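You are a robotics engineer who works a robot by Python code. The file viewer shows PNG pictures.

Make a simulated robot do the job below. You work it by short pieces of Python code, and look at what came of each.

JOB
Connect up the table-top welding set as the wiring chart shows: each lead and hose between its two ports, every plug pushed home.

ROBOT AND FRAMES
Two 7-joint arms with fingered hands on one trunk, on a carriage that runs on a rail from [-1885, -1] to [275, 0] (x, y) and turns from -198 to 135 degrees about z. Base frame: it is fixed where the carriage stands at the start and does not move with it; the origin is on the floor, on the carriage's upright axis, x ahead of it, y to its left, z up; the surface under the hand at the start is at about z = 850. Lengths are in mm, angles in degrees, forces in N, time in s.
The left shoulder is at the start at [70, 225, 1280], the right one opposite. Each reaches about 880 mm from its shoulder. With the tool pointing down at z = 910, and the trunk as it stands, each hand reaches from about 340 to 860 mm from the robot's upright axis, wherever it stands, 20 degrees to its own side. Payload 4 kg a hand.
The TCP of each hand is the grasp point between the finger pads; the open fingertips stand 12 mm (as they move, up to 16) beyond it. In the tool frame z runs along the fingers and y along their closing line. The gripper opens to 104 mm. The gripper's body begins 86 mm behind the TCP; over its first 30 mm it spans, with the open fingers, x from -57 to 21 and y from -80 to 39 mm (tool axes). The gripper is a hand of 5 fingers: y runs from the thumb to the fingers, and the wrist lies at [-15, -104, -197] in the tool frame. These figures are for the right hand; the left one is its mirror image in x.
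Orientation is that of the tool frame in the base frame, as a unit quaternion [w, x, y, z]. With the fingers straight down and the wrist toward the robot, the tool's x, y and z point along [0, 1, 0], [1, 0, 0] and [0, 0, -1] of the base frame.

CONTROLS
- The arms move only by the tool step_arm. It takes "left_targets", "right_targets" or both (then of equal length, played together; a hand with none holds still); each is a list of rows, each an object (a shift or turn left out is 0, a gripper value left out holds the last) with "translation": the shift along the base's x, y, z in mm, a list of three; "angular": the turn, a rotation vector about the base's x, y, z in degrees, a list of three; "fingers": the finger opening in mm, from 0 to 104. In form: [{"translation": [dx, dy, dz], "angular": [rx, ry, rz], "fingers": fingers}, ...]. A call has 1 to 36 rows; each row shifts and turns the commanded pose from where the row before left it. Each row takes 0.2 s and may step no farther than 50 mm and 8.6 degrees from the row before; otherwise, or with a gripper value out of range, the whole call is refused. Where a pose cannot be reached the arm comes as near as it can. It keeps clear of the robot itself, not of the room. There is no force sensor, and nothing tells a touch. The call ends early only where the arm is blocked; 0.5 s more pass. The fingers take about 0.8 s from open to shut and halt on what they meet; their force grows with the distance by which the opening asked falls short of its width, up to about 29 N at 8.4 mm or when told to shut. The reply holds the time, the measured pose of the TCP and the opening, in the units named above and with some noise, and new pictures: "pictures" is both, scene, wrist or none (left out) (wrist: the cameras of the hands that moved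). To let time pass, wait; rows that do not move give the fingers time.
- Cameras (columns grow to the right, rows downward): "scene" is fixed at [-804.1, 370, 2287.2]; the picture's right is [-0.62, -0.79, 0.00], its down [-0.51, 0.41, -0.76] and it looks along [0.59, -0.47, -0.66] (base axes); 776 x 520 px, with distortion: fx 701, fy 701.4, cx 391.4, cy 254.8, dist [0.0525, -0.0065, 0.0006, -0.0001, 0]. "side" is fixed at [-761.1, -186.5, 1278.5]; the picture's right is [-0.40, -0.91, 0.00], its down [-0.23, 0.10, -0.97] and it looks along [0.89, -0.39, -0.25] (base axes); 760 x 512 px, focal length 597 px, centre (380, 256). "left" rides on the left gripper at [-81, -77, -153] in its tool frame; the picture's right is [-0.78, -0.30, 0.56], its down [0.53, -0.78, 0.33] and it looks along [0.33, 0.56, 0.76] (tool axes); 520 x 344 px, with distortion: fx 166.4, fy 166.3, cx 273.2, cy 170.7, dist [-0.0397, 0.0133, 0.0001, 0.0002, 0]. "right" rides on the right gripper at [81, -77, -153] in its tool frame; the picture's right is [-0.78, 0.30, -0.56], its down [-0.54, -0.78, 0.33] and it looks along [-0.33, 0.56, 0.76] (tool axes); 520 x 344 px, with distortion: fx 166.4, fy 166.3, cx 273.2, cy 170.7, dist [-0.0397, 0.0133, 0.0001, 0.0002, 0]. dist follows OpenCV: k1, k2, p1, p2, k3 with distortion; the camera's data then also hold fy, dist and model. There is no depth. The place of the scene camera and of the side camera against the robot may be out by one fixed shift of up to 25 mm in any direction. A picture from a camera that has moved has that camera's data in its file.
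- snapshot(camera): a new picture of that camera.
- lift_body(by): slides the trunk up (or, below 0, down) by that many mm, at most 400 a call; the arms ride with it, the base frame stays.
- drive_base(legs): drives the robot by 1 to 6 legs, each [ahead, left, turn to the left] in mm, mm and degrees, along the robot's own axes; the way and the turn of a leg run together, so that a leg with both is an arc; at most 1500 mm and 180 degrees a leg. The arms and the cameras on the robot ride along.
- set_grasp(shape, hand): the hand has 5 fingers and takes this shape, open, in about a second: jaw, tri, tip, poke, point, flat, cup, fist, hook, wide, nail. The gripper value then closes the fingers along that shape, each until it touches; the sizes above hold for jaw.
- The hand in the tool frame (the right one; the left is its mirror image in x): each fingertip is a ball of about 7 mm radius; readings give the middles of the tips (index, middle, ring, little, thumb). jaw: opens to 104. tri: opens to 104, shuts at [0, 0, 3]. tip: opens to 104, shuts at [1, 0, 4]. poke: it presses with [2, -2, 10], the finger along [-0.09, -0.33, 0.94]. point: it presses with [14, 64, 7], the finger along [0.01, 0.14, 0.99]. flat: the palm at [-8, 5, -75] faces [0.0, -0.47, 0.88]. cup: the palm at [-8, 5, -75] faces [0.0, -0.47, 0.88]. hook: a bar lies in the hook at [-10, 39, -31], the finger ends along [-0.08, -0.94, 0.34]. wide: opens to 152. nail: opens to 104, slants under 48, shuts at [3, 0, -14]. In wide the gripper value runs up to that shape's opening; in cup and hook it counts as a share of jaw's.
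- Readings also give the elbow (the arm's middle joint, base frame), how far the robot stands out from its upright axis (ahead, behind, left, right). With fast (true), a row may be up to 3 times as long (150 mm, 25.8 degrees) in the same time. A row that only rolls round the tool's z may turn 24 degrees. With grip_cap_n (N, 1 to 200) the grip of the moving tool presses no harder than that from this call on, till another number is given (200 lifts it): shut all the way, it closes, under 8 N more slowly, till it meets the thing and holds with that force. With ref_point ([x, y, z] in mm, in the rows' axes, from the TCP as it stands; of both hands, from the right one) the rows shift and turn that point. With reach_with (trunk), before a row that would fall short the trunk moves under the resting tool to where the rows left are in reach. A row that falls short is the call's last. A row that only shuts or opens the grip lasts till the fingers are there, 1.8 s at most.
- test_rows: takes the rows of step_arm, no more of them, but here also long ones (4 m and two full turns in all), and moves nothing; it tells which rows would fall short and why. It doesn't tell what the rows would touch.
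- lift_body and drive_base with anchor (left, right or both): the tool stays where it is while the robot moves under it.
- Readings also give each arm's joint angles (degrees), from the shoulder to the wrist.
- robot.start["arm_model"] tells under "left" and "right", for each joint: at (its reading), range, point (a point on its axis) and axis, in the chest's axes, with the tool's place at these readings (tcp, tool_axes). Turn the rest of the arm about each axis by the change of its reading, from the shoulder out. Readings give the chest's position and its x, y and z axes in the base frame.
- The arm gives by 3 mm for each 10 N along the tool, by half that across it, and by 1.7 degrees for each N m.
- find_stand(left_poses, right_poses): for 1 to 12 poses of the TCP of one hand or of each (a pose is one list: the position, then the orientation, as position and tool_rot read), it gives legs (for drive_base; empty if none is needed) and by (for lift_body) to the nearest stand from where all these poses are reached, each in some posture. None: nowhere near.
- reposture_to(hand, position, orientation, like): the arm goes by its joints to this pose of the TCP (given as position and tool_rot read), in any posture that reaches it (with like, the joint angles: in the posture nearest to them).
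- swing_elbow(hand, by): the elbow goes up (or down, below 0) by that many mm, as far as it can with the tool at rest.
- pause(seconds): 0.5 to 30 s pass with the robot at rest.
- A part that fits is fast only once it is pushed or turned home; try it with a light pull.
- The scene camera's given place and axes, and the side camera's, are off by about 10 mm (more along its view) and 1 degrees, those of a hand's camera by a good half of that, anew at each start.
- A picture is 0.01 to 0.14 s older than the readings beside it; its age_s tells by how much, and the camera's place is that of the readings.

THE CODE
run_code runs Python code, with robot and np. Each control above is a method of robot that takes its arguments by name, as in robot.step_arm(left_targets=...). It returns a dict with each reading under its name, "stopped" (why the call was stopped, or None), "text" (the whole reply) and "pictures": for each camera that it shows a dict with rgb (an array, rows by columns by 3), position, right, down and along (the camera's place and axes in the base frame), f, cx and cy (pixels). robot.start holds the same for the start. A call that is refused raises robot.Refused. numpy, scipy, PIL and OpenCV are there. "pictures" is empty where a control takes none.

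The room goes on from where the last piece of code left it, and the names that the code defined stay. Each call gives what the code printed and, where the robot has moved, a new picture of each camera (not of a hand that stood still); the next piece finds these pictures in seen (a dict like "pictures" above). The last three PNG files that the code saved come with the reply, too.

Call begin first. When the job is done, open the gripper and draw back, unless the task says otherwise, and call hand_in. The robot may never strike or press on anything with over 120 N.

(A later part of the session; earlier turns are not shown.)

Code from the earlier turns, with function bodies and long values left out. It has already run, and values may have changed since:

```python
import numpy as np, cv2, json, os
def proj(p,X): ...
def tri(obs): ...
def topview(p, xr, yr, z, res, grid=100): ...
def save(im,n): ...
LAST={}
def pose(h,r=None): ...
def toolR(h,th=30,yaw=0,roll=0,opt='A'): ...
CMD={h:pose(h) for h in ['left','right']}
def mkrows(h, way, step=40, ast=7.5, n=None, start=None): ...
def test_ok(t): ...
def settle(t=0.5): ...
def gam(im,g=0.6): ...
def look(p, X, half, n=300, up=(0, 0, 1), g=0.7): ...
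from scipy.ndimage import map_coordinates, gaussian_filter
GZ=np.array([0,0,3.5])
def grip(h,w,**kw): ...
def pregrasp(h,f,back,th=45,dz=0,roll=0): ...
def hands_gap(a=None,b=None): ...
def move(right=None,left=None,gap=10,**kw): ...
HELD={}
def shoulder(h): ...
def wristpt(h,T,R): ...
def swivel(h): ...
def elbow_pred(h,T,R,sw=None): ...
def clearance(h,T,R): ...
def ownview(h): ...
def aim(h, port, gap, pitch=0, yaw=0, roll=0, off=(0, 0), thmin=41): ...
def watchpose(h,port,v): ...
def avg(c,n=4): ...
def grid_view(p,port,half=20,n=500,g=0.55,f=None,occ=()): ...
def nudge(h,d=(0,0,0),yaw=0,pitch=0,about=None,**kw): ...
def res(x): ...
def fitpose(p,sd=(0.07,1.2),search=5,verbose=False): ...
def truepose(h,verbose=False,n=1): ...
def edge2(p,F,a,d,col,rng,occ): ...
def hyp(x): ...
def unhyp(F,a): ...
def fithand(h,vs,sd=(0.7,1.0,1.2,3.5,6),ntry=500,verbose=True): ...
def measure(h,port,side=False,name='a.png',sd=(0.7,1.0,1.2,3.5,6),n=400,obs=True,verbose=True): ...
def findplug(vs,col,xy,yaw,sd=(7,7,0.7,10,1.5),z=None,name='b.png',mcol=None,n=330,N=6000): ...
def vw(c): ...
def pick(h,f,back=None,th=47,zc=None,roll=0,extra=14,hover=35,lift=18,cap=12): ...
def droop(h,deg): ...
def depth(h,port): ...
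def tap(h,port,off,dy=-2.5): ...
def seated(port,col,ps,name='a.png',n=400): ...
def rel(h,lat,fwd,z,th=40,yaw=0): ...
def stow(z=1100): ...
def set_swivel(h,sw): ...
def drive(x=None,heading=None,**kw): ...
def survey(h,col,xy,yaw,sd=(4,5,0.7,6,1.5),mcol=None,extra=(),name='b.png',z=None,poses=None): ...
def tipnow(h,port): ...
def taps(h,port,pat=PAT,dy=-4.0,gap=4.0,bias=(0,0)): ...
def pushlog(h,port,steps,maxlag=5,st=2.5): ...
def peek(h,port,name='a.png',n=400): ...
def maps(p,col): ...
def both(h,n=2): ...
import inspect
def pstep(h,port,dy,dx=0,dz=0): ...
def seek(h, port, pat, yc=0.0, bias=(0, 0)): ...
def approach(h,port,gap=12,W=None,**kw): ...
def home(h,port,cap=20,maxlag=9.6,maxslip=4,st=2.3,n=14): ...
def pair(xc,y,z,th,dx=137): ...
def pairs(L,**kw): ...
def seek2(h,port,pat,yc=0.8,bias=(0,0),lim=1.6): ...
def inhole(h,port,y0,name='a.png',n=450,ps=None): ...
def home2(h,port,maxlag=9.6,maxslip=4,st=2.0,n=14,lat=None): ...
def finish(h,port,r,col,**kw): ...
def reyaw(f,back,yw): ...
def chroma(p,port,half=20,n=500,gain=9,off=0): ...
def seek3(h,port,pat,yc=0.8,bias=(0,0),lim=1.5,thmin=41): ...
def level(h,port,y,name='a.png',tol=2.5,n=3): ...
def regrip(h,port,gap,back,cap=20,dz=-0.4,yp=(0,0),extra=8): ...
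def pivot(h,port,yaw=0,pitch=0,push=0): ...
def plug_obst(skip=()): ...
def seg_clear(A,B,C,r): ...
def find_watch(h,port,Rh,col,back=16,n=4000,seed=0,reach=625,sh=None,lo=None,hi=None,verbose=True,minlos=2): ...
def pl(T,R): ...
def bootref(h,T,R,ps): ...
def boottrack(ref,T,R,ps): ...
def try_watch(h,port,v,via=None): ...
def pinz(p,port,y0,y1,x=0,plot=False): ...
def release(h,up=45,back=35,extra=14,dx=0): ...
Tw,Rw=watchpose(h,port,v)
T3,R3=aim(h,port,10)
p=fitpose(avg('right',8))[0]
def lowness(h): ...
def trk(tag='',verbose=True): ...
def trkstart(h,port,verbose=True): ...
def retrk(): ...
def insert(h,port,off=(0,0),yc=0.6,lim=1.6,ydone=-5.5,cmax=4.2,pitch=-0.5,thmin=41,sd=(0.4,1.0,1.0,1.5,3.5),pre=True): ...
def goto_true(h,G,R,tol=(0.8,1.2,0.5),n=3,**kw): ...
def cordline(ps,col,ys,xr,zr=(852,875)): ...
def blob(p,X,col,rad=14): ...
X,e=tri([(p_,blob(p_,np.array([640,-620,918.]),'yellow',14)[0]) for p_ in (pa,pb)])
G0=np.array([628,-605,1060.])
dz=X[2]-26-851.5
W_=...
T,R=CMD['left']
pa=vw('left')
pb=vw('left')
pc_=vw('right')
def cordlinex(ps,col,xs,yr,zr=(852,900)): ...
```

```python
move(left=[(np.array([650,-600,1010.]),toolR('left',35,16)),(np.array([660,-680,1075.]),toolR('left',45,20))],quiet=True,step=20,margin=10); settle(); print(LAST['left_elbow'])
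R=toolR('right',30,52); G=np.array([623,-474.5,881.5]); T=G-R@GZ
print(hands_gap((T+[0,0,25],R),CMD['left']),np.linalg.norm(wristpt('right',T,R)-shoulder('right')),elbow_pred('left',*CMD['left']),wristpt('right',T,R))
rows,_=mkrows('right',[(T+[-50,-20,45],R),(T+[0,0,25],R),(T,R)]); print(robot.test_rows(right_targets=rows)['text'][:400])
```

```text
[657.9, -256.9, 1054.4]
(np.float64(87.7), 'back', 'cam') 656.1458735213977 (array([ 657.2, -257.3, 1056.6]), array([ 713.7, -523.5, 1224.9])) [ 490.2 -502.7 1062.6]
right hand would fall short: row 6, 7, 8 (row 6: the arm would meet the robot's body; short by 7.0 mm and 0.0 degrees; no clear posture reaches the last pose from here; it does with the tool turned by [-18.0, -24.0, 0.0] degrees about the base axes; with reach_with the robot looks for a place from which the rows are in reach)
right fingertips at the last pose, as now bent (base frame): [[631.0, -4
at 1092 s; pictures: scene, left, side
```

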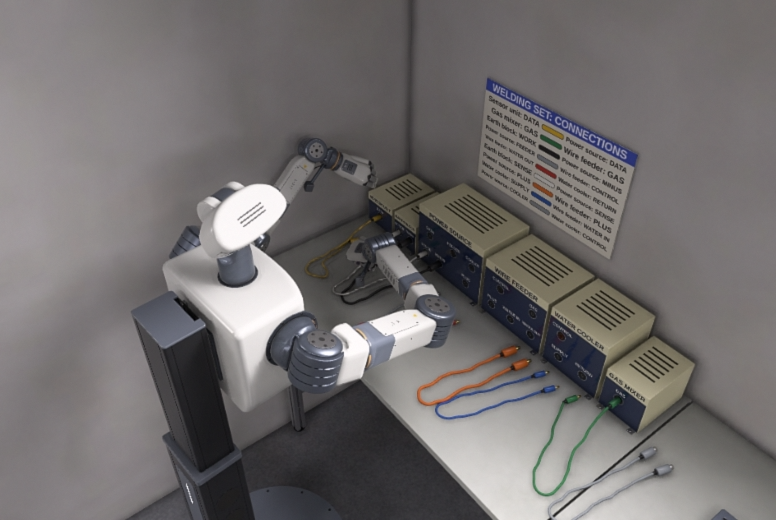

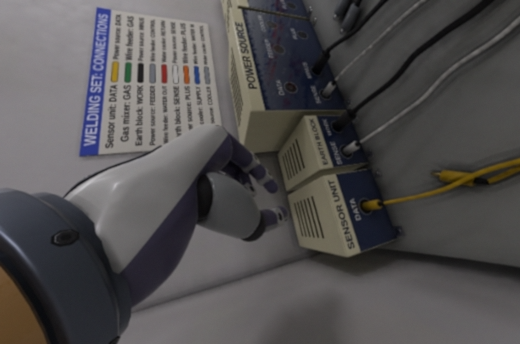

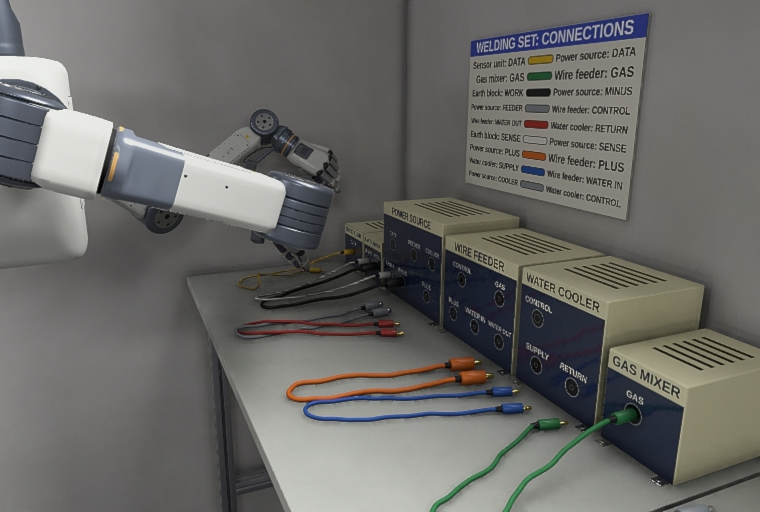

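```python
G=np.array([621,-474,882.])
for th,yw,ro in ((45,60,20),(45,65,30),(50,55,15),(40,70,35),(50,70,25),(45,45,10)):
    R=toolR('right',th,yw,ro); T=G-R@GZ
    rows,_=mkrows('right',[(T+[-50,-20,45],R),(T-R[:,2]*25,R),(T,R)]); t=robot.test_rows(right_targets=rows)
    print(th,yw,ro,round(np.linalg.norm(wristpt('right',T,R)-shoulder('right'))),np.round(wristpt('right',T,R)),clearance('right',T,R)[0],hands_gap((T-R[:,2]*25,R),CMD['left'])[0],t['text'][:130])
```

```text
45 60 20 619 [ 485. -448. 1061.] (np.float64(32.5), 'idxk', 'table') 127.1 right hand would fall short: row 10 (row 10: the arm would meet the robot's body; short by 11.0 mm and 0.0 degrees; the last pose 
45 65 30 617 [ 496. -431. 1066.] (np.float64(23.8), 'idxk', 'table') 125.7 right hand would fall short: row 11 (row 11: the arm would meet the robot's body; short by 21.0 mm and 0.0 degrees; the last pose 
50 55 15 608 [ 466. -444. 1045.] (np.float64(33.3), 'idxk', 'table') 140.0 every row is in reach
right fingertips at the last pose, as now bent (base frame): [[628.0, -464.0, 877.0], [597.0, -450.0, 920.0]
40 70 35 625 [ 514. -426. 1075.] (np.float64(22.1), 'idxk', 'table') 110.5 right hand would fall short: row 11, 12 (row 11: the arm would meet the robot's body; short by 16.0 mm and 0.0 degrees; no clear p
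50 70 25 619 [ 474. -458. 1053.] (np.float64(25.0), 'idxk', 'table') 140.5 right hand would fall short: row 12 (row 12: the arm would meet the robot's body; short by 4.0 mm and 0.0 degrees; the last pose i
45 45 10 607 [ 475. -435. 1050.] (np.float64(40.9), 'idxk', 'table') 127.7 every row is in reach
right fingertips at the last pose, as now bent (base frame): [[630.0, -465.0, 878.0], [602.0, -451.0, 923.0]
at 1092 s; pictures: scene, side
```

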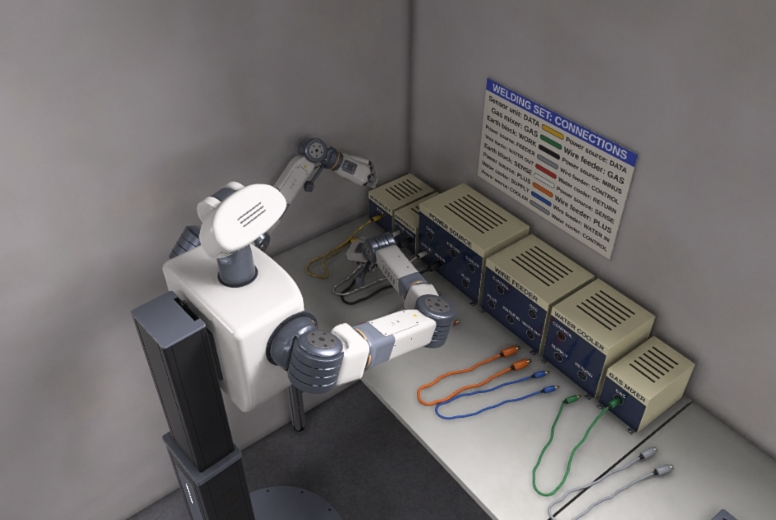

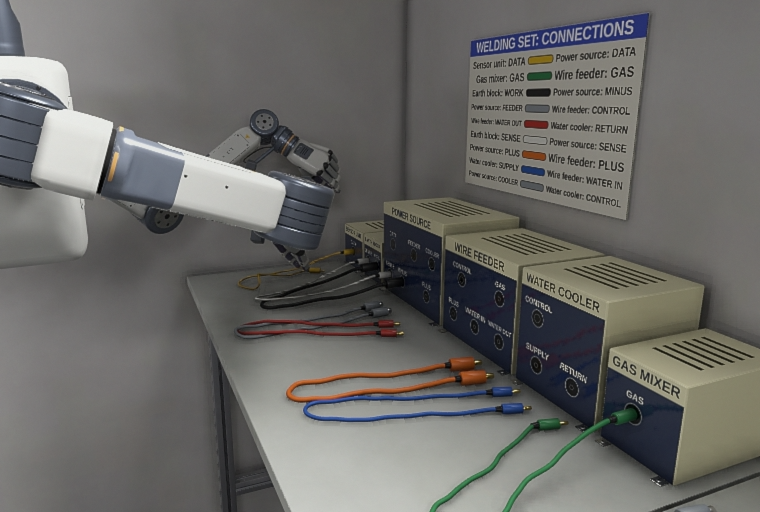

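```python
R=toolR('right',50,55,15); T=G-R@GZ
move(right=[(T+[-50,-20,45],R),(T+[-8,0,22],R)],quiet=True,step=18,fr=26); settle()
pd=vw('right'); print(cordlinex([pa,pb,pc_,pd],'yellow',np.arange(605,640,5),(-500,-464),(865,900)))
move(right=(T+[0,0,-1],R),quiet=True,step=8); settle()
T_,R_,q=truepose('right',n=2); print(T_+R_@GZ,q.get('nm'),pose('right')[0]+pose('right')[1]@GZ)
save(look(ownview('right'),(0,-8,-2),40,500,g=0.55)[0],'a.png')
```

```text
[[ 605.  -471.6  879.4    3.7]
 [ 610.  -470.8  884.6    3.7]
 [ 615.  -472.   884.2    3.9]
 [ 620.  -473.6  882.6    3.9]
 [ 625.  -475.6  881.4    3.7]
 [ 630.  -478.4  880.2    3.4]
 [ 635.  -482.8  878.2    3.2]]
[ 619.1 -472.7  880.3] None [ 619.5 -473.3  880.9]
at 1096 s; pictures: scene, right, side, a.png
```

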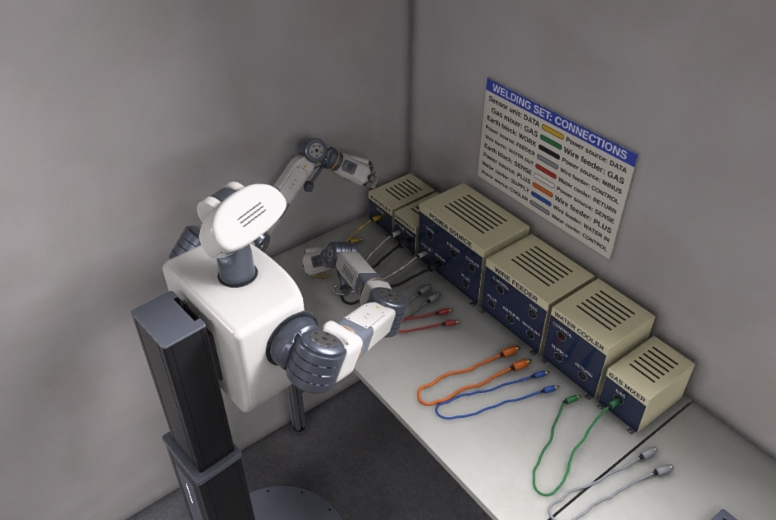

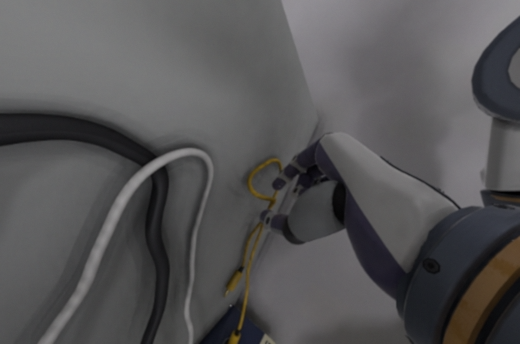

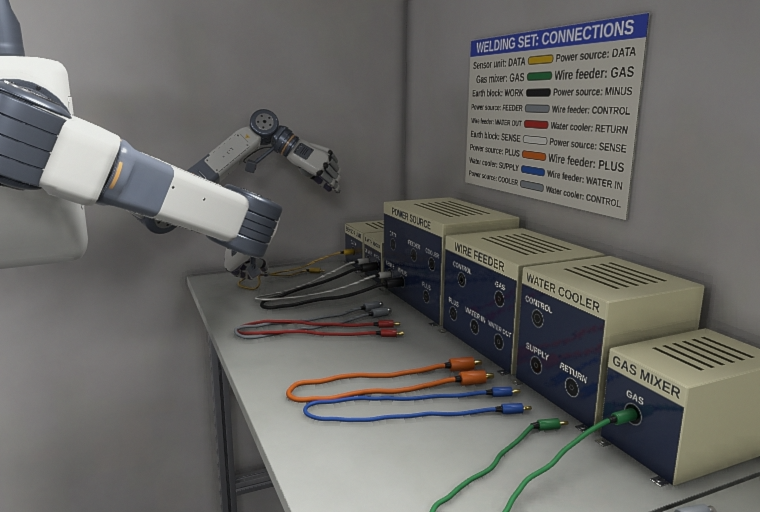

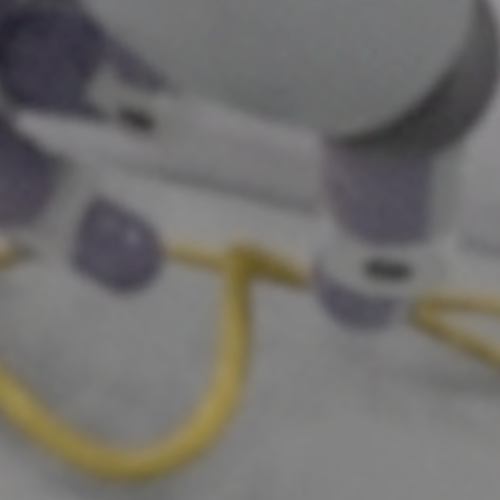

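```python
grip('right',0,grip_cap_n=8); settle(); print(LAST['right_fingertips'][0],LAST['right_fingertips'][4])
R2=toolR('right',45,38,10)
move(right=[(np.array([585,-450,886.])-R@GZ,R),(np.array([530,-425,886.])-R2@GZ,R2)],quiet=True,step=9,ast=3); settle(1)
move(left=(np.array([635,-625,985.]),toolR('left',30,14)),quiet=True,step=20,margin=10); settle(); print(LAST['left_elbow'])
pa=vw('left'); save(np.hstack([gam(topview(p_,(500,760),(-730,-400),857,0.5,50),0.7) for p_ in (pa,vw('right'))]),'a.png')
```

```text
[8.0, 2.9, 4.4] [3.8, -8.6, 4.7]
[653.8, -236.4, 1029.6]
at 1104 s; pictures: scene, right, left, side, a.png
```

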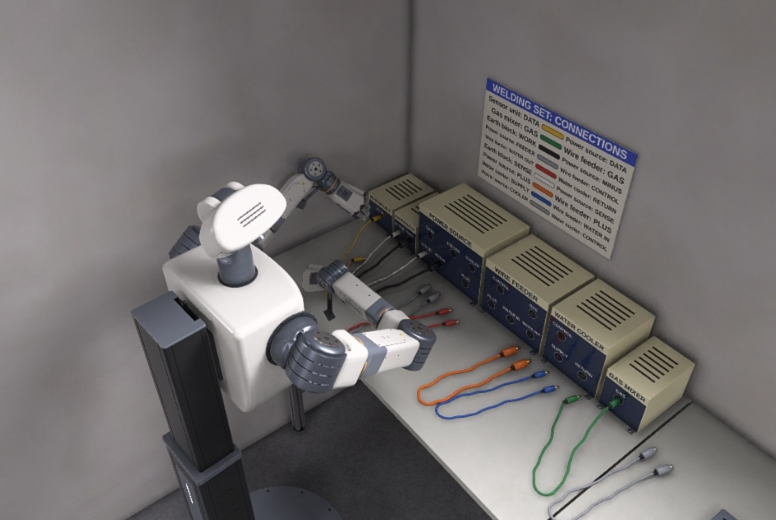

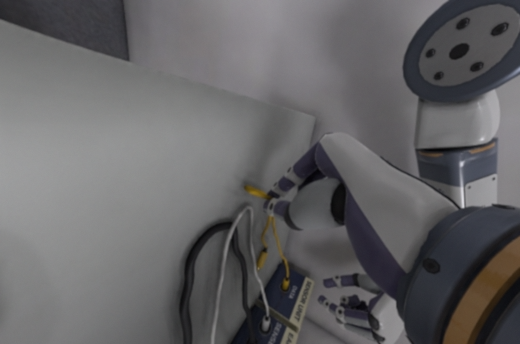

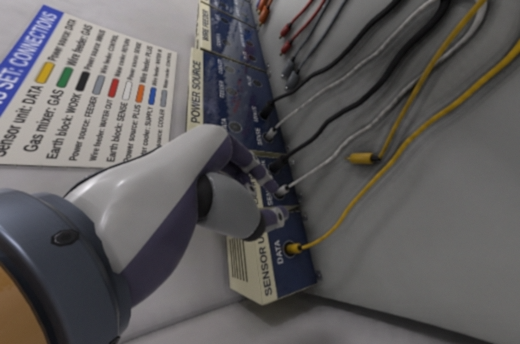

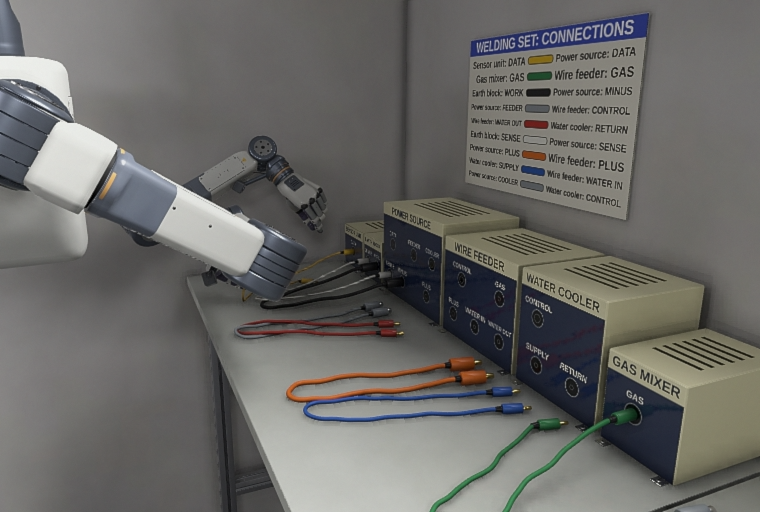

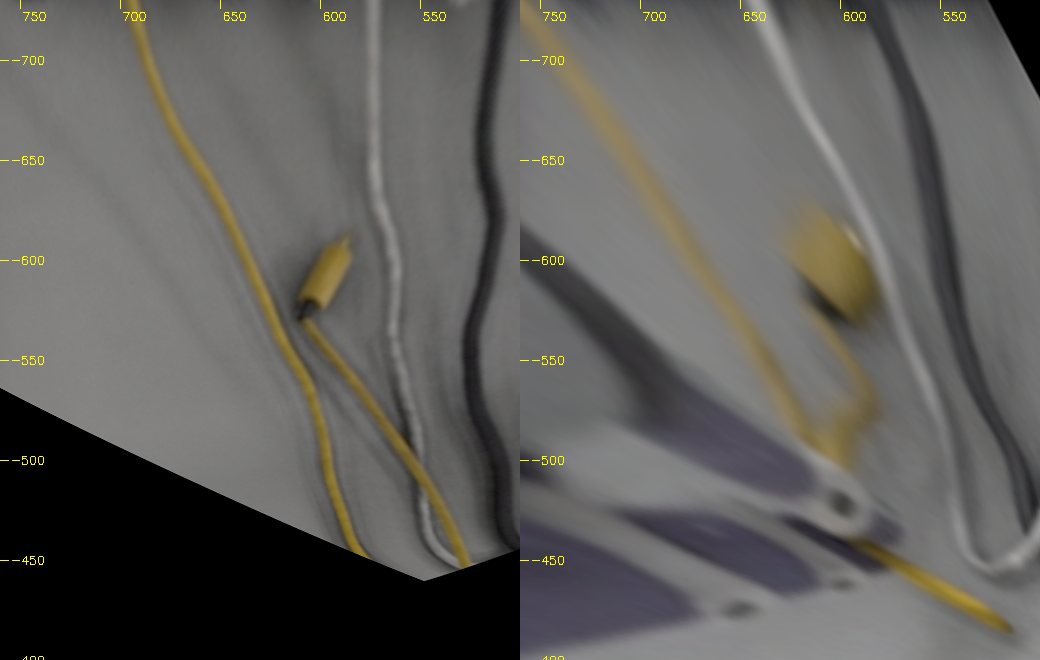

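```python
f=findplug([pa,vw('right')],'yellow',(590,-603),-31,sd=(3,3,0.5,5,1.0))
T,R=pregrasp('left',f,14,16); print(clearance('left',T,R)[:2],hands_gap(CMD['right'],(T,R)))
rows,_=mkrows('left',[(T+[0,0,40],R),(T,R)]); t=robot.test_rows(left_targets=rows); print(t['text'][:300])
if test_ok(t):
    move(left=(T+[0,0,42],R),quiet=True,step=18,margin=10); settle(); print(LAST['left_elbow'])
    f=findplug([pa,vw('left'),vw('right')],'yellow',f['F'][:2],f['yp'][0],sd=(2,2,0.5,3,1.0))
```

```text
yellow F [ 591.8 -601.7  858.3] yp [-27.8  -0.3] n [54, 55] score 47
[(np.float64(29.6), 'wrist', 'wall'), (np.float64(34.8), 'midk', 'table')] (np.float64(98.4), 'tip', 'prox')
every row is in reach
left fingertips at the last pose, as now bent (base frame): [[586.0, -584.0, 855.0], [606.0, -588.0, 906.0], [602.0, -601.0, 919.0], [599.0, -610.0, 928.0], [614.0, -598.0, 856.0]]
[637.0, -294.6, 1080.6]
yellow F [ 591.7 -601.8  858.3] yp [-27.8  -0. ] n [53, 38, 55] score 63
at 1107 s; pictures: scene, left, side, b.png
```

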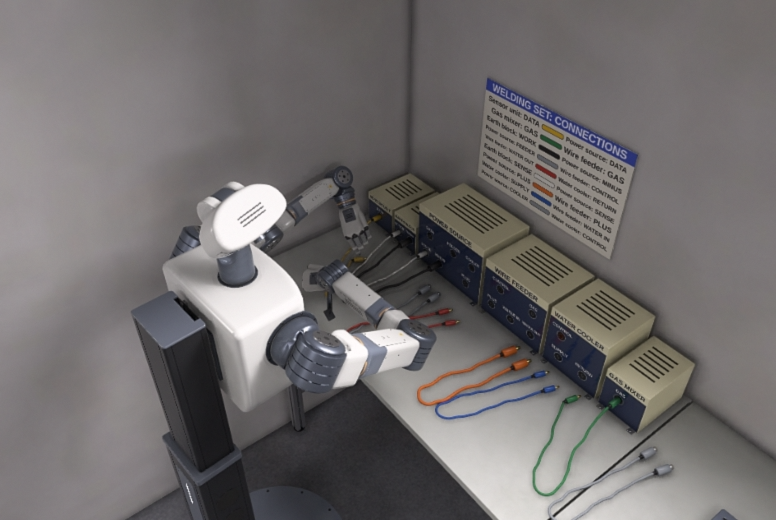

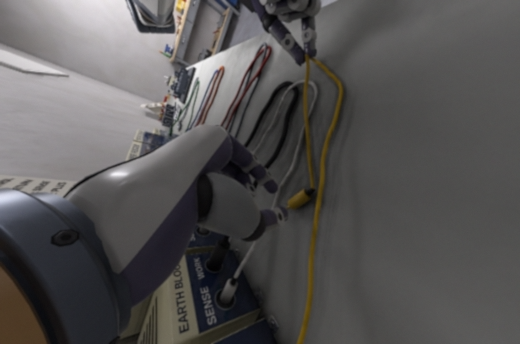

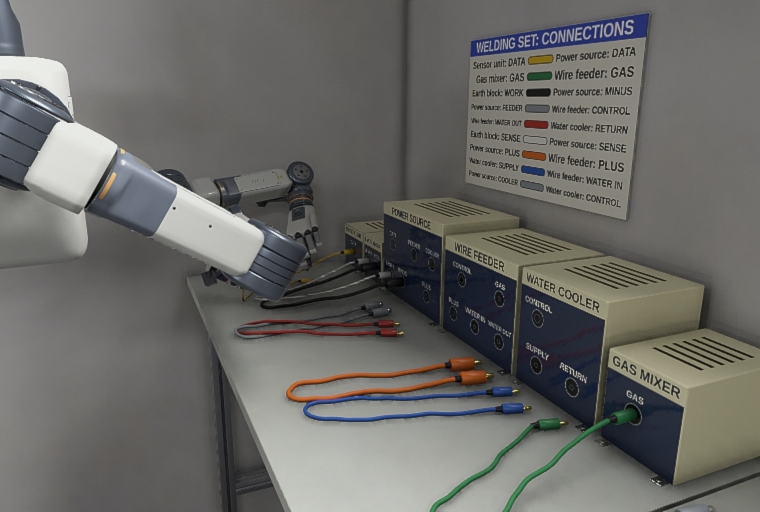

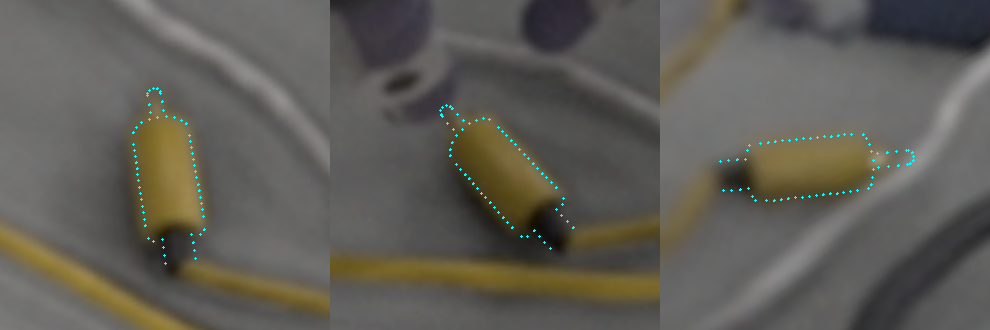

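```python
pick('left',f,back=14,cap=10,lift=4,th=16,zc=858.8,extra=11,hover=30)
G=pose('left')[0]+pose('left')[1]@GZ; R=toolR('left',16,12); T=CMD['left'][0]+CMD['left'][1]@GZ+[3,-2,0]-R@GZ
move(left=(T,R),quiet=True,step=5,ast=5,margin=10); settle(); print(LAST['left_width'])
move(left=(T+[0,0,-3.3],R),quiet=True,step=3); settle(); grip('left',24); settle(); HELD.pop('left')
R=toolR('left',46,12); move(left=[(T+[0,0,25],None),(T+[0,6,42],R)],quiet=True,step=15,margin=10); settle(); print(LAST['left_elbow'],swivel('left'))
f=findplug([vw('left'),vw('right')],'yellow',(605,-605),12,sd=(4,4,0.5,6,1.0))
```

```text
left pick err [ 0.3 -0.4  0.6] w 5.7 [-1.0, 11.1, 5.9] [-0.6, -12.4, 3.2]
5.9
[633.1, -131.0, 962.3] (28, 229, 477)
yellow F [ 603.2 -608.3  858.3] yp [7.9 0.1] n [50, 50] score 46
at 1122 s; pictures: scene, left, side, b.png
```

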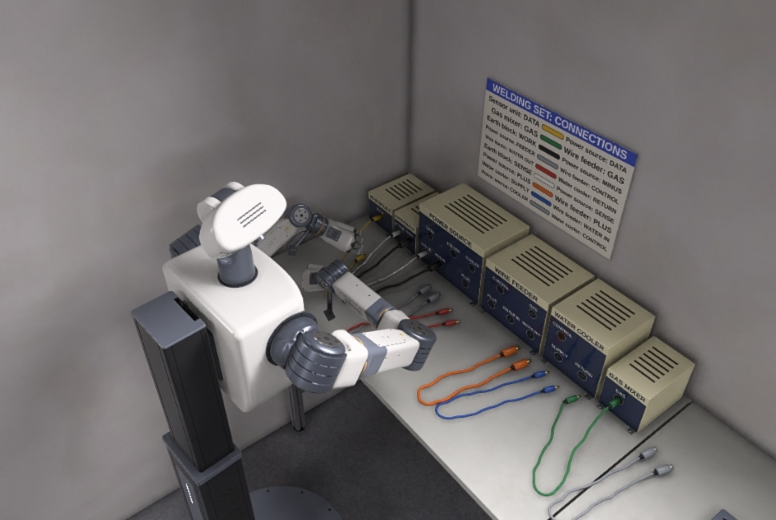

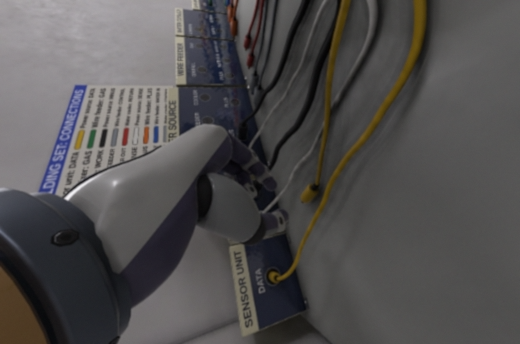

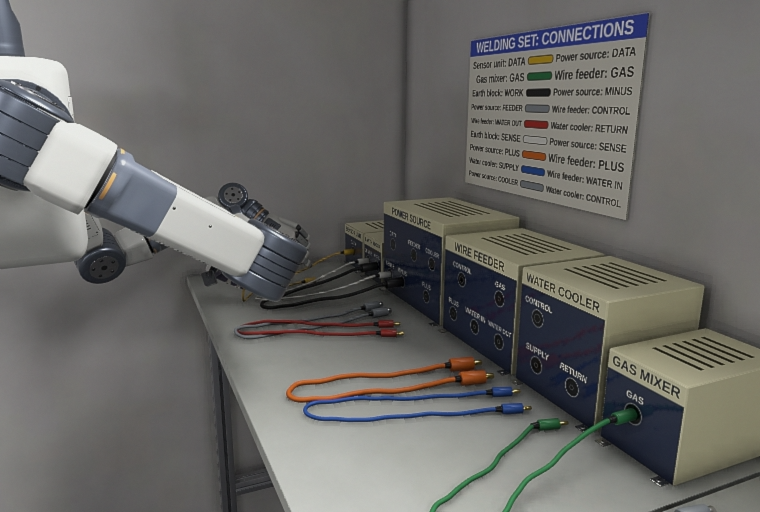

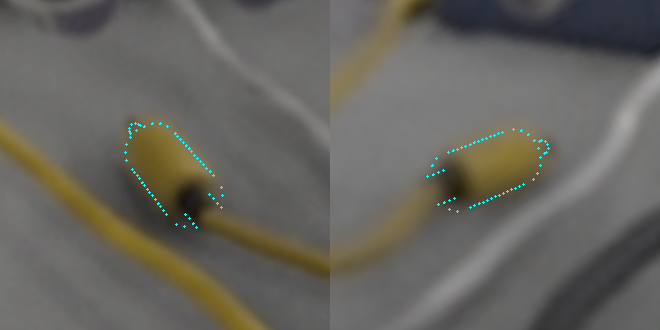

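```python
h='left'; port='PS_DATA'
pick('left',f,back=16,cap=12,lift=0,th=49,zc=858.0,extra=11,hover=30)
grip('right',22); settle(); T,R=CMD['right']; move(right=[(T-R[:,2]*25+[0,0,10],R),(np.array([430,-520,980.]),toolR('right',48,20)),(np.array([330,-650,1060.]),toolR('right',58,15,-10))],quiet=True,step=25)
Tw,Rw=watchpose(h,port,[85,57,122,66,-28,22]); move(right=(Tw+[-15,10,0],Rw),quiet=True,step=25,fr=14)
def carry(h,W,**kw):
    for w in W:
        move(**{h:w},quiet=True,**kw)
        if LAST[h+'_width']<4: raise RuntimeError('plug lost')
T3,R3=aim(h,port,10)
carry(h,[(CMD[h][0]+[0,0,25],None),(np.array([570,-625,930.]),toolR(h,49,6)),(np.array([500,-665,965.]),toolR(h,49,2)),(T3+[0,12,0],R3),(T3,R3)],step=16,ast=5)
move(right=(Tw,Rw),quiet=True,step=20); settle()
f=measure(h,port,sd=(0.7,1.5,1.2,4,7)); print(lowness(h))
p=fitpose(avg('right',8))[0]; print(pinz(p,port,12,17))
save(grid_view(p,port,35,500,g=0.55)[0],'b.png')
```

```text
left pick err [-0.2 -0.5 -1.1] w 1.9 [-2.1, 13.5, 4.1] [0.5, -10.9, 3.9]
Traceback (most recent call last):
  File "code180", line 2, in <module>
    pick('left',f,back=16,cap=12,lift=0,th=49,zc=858.0,extra=11,hover=30)
    ~~~~^^^^^^^^^^^^^^^^^^^^^^^^^^^^^^^^^^^^^^^^^^^^^^^^^^^^^^^^^^^^^^^^^
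  File "code71", line 38, in pick
    if LAST[h+'_width']<4: raise RuntimeError('pick failed')
                           ^^^^^^^^^^^^^^^^^^^^^^^^^^^^^^^^^
RuntimeError: pick failed
at 1126 s; pictures: scene, left, side
```

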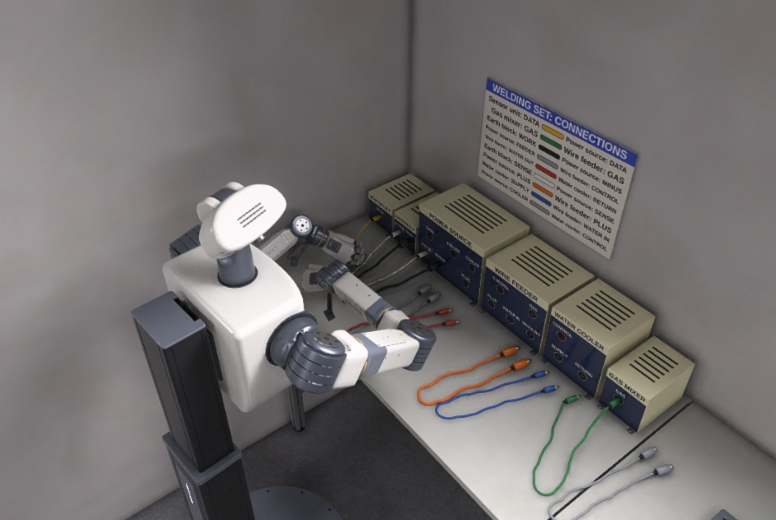

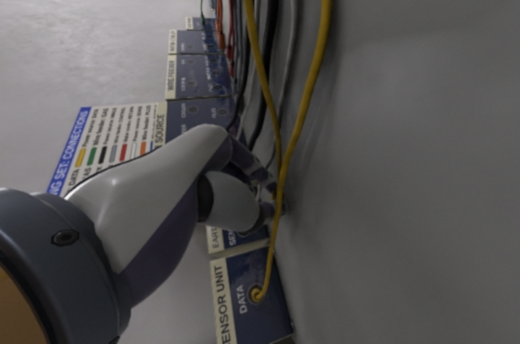

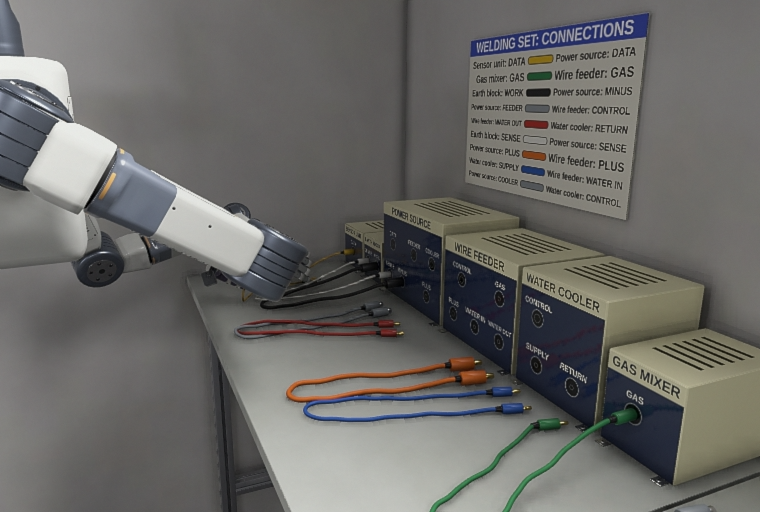

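```python
move(left=(CMD[h][0]+[0,0,22],None),step=7,quiet=True); settle(); print(LAST['left_width'],LAST['left_fingertips'])
f=measure(h,port,sd=(0.7,1.5,1.2,4,7)); print(lowness(h))
save(look(ownview('left'),(0,-8,-2),40,500,g=0.55)[0],'b.png')
```

```text
2.2 [[-0.5, 12.0, 5.2], [7.7, -1.5, -57.6], [24.4, -4.4, -64.1], [36.7, -6.2, -70.7], [1.1, -11.0, 4.2]]
left prior [-0.7 -1.1 15.6  0.  -3.7] fit [-0.5 -2.6 15.7 -0.6 -4.3] n [8, 20]
tip-port [157.8 128.9 -92.6] yaw,pitch [ 7.5 -0.6] theta 48.5 marks [4, 17] w 2.2
(-0.5, 14.6)
at 1128 s; pictures: scene, left, side, a.png, b.png
```

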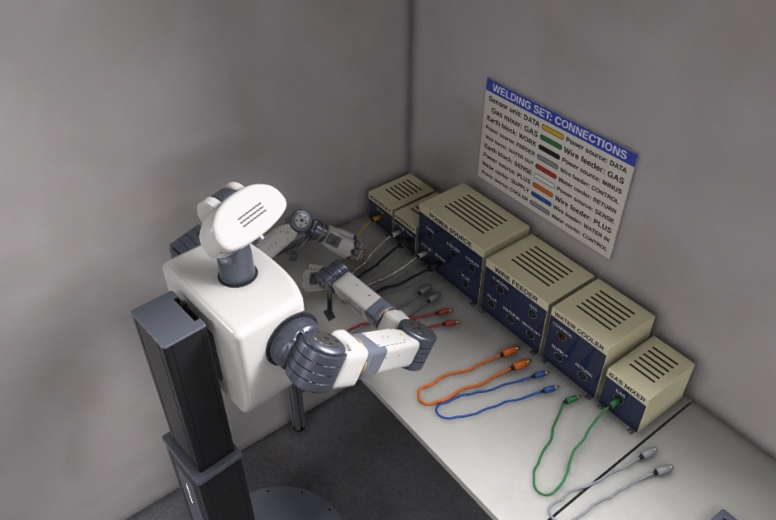

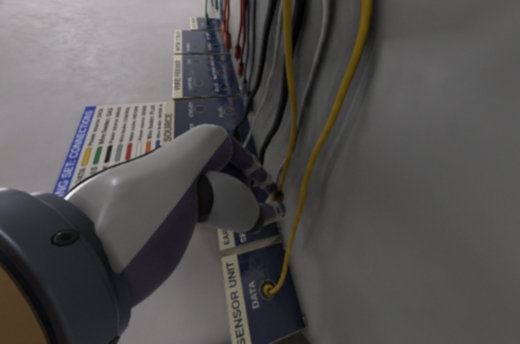

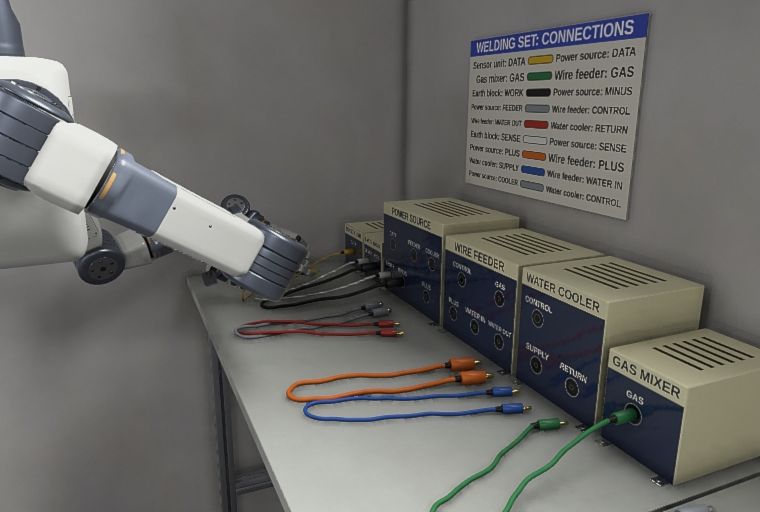

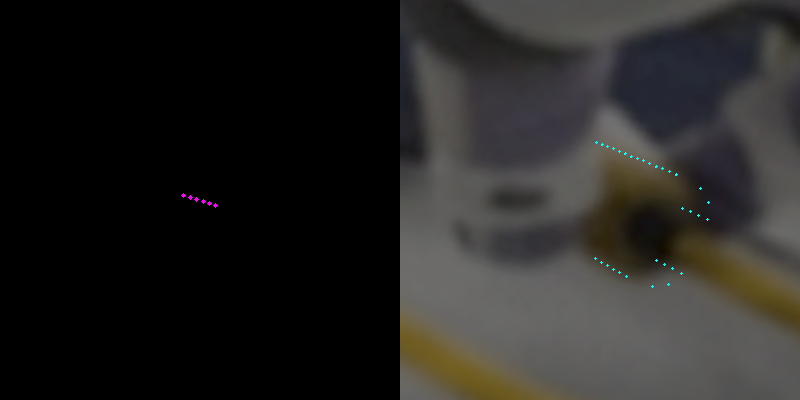

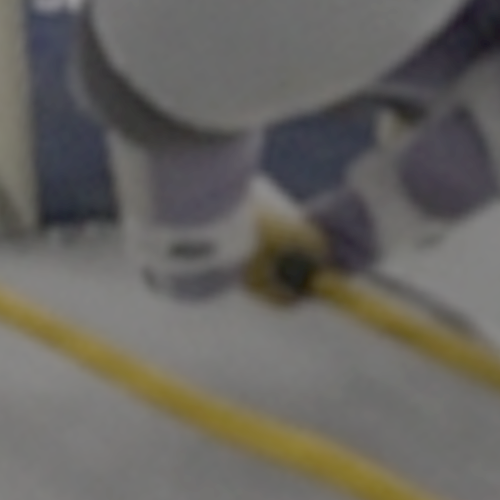

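```python
move(left=(CMD[h][0]+[0,0,-20.3],None),step=6,quiet=True); settle(); grip(h,24); settle(); HELD.pop(h)
move(left=(CMD[h][0]+[0,4,40],None),step=12,quiet=True); settle()
f=findplug([vw('left'),vw('right')],'yellow',(603,-608),8,sd=(3,3,0.5,5,1.0))
def holding(h):
    ft=LAST[h+'_fingertips']; return ft[0][1]-ft[4][1]>17.5
pick('left',f,back=16,cap=12,lift=15,th=49,zc=858.6,extra=11,hover=30)
save(look(ownview('left'),(0,-8,-2),40,500,g=0.55)[0],'a.png')
```

```text
yellow F [ 606.  -608.5  858.4] yp [19.8 -0.1] n [51, 45] score 42
left pick err [ 0.7  0.7 -1. ] w 7.9 [-0.6, 11.7, 4.0] [0.4, -11.2, 3.2]
at 1139 s; pictures: scene, left, side, b.png, a.png
```

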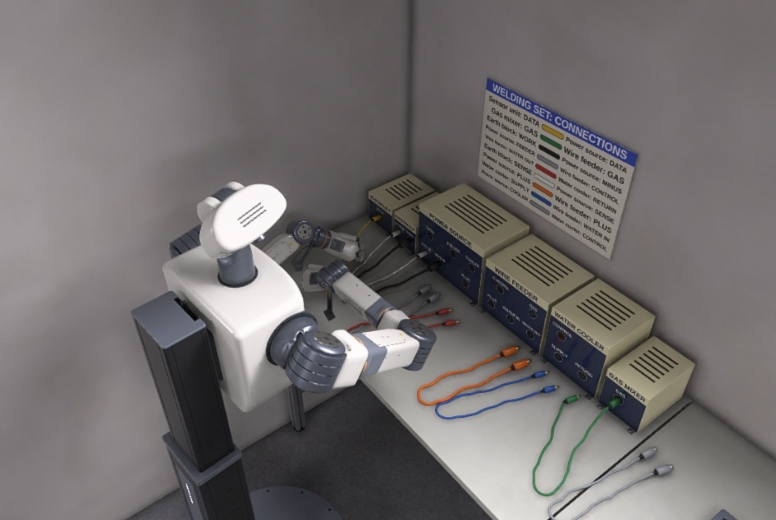

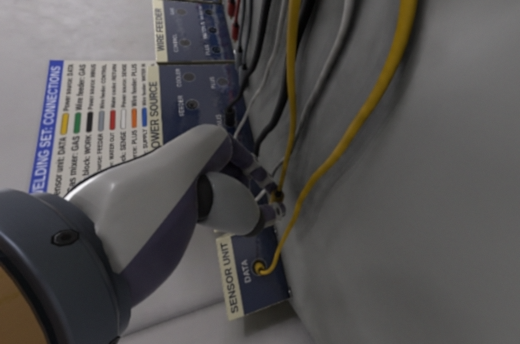

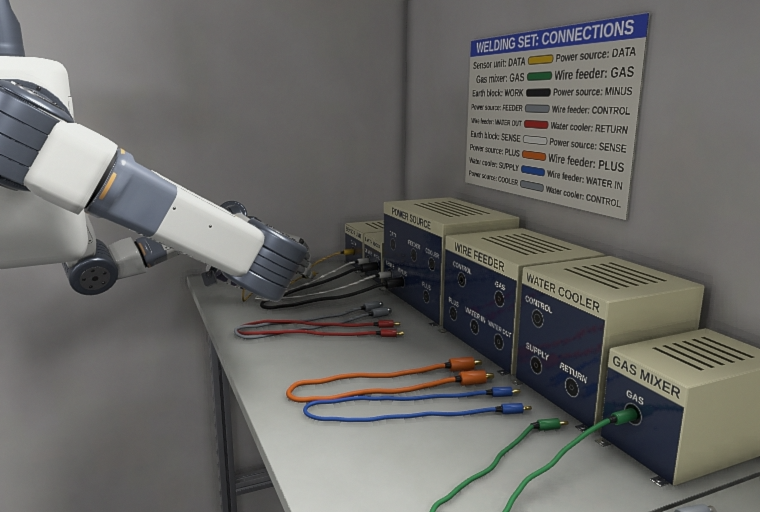

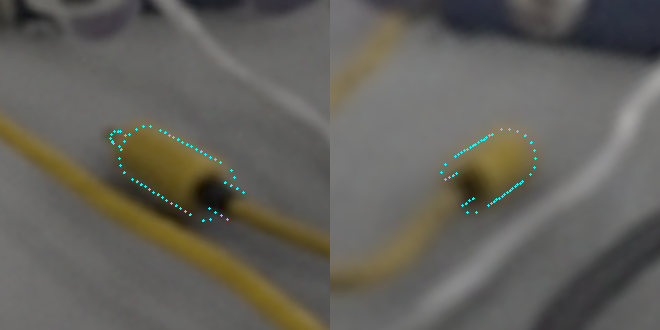

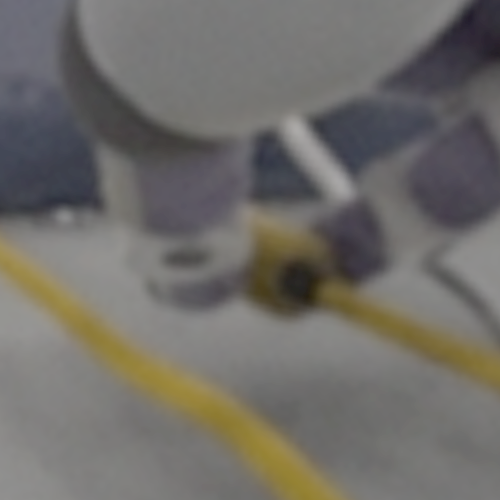

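```python
grip('right',22); settle(); T,R=CMD['right']; move(right=[(T-R[:,2]*25+[0,0,10],R),(np.array([430,-520,980.]),toolR('right',48,20)),(np.array([330,-650,1060.]),toolR('right',58,15,-10))],quiet=True,step=25)
Tw,Rw=watchpose(h,port,[85,57,122,66,-28,22]); move(right=(Tw+[-15,10,0],Rw),quiet=True,step=25,fr=14)
def carry(h,W,**kw):
    for w in W:
        move(**{h:w},quiet=True,**kw)
        if not holding(h): raise RuntimeError('plug lost')
T3,R3=aim(h,port,10)
carry(h,[(CMD[h][0]+[0,0,20],None),(np.array([570,-625,930.]),toolR(h,49,10)),(np.array([500,-665,965.]),toolR(h,49,3)),(T3+[0,12,0],R3),(T3,R3)],step=16,ast=5)
move(right=(Tw,Rw),quiet=True,step=20); settle()
f=measure(h,port,sd=(0.7,1.5,1.2,4,7)); print(lowness(h))
p=fitpose(avg('right',8))[0]; print(pinz(p,port,12,17))
save(grid_view(p,port,35,500,g=0.55)[0],'b.png')
```

```text
left prior [-0.2 -1.7 16.5  0.  -4.1] fit [ 0.2 -2.6 17.3 -1.3 -2.7] n [15, 26]
tip-port [ 1.4  6.8 -3.8] yaw,pitch [-1.   1.3] theta 49.0 marks [20, 19] w 8.1
(0.0, 17.3)
(np.float64(-2.9), np.float64(-18.6), np.float64(1.5))
at 1153 s; pictures: scene, right, left, side, a.png, b.png
```

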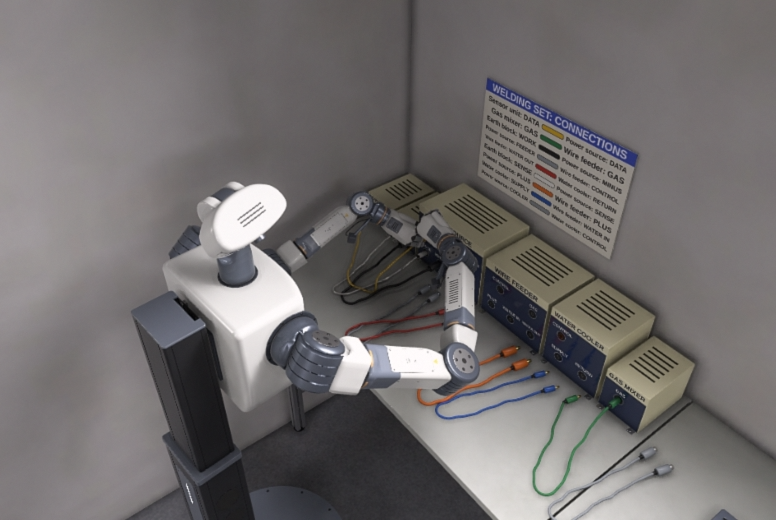

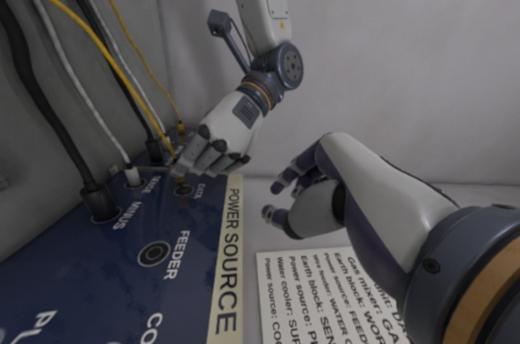

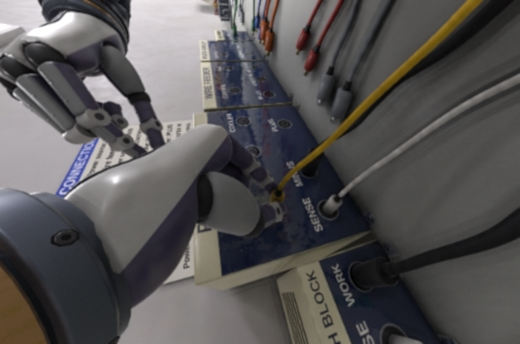

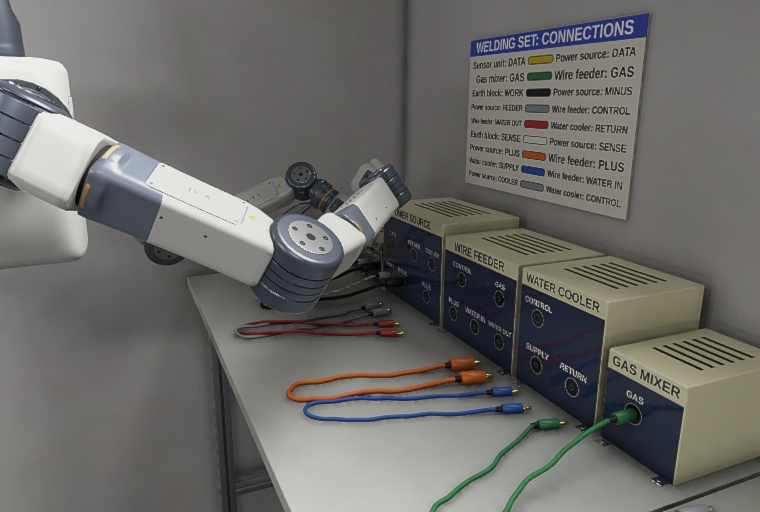

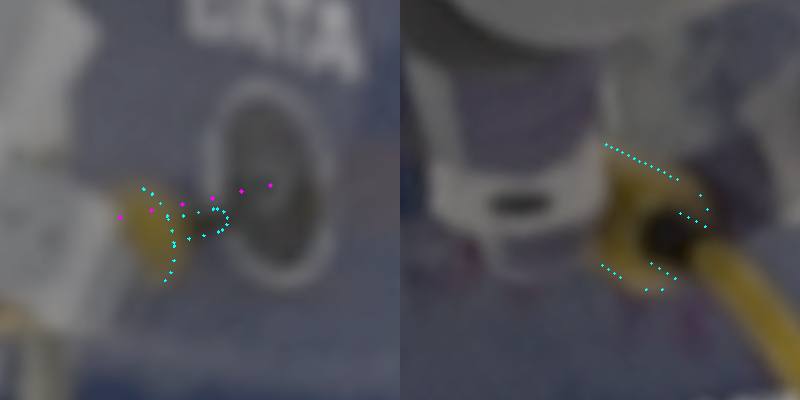

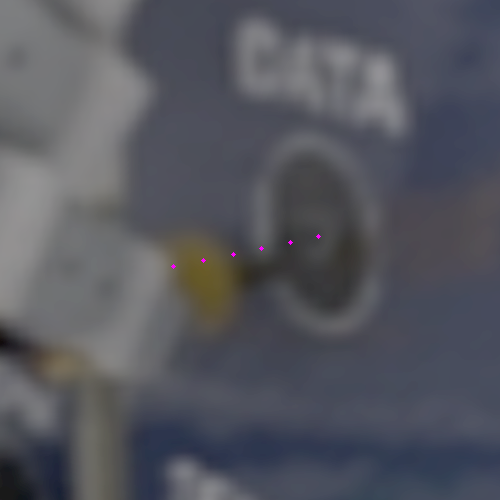

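```python
_trk_src=inspect.getsource(trk).replace("if LAST[h+'_width']<4:","if not holding(h):"); exec(_trk_src)
nudge(h,(-1.5,0,3.5),pitch=-1,margin=-10)
res=insert(h,port,(-0.3,0)); print(res)
p=fitpose(avg('right',4))[0]; save(grid_view(p,port,35,500,g=0.55)[0],'b.png')
if res in('in','partial'): x,pc=inhole(h,port,trk()['y'])
```

```text
tip-port [-0.8  7.  -0.8] yaw,pitch [-0.9 -0.2] theta 47.9 marks [19, 20] w 8.1
   lowness,back (0.1, 17.7)
   start [-0.2  3.4 -0.1] boot [ 1.3 47.5 -0.2]
    y 4.1 c 4.4 hand [-0.5 -1.2 -0. ] boot [3.1 0.3] slip [2.9 5.3 0.2] [0.17, 0.62]
blocked
at 1157 s; pictures: scene, left, side, b.png
```

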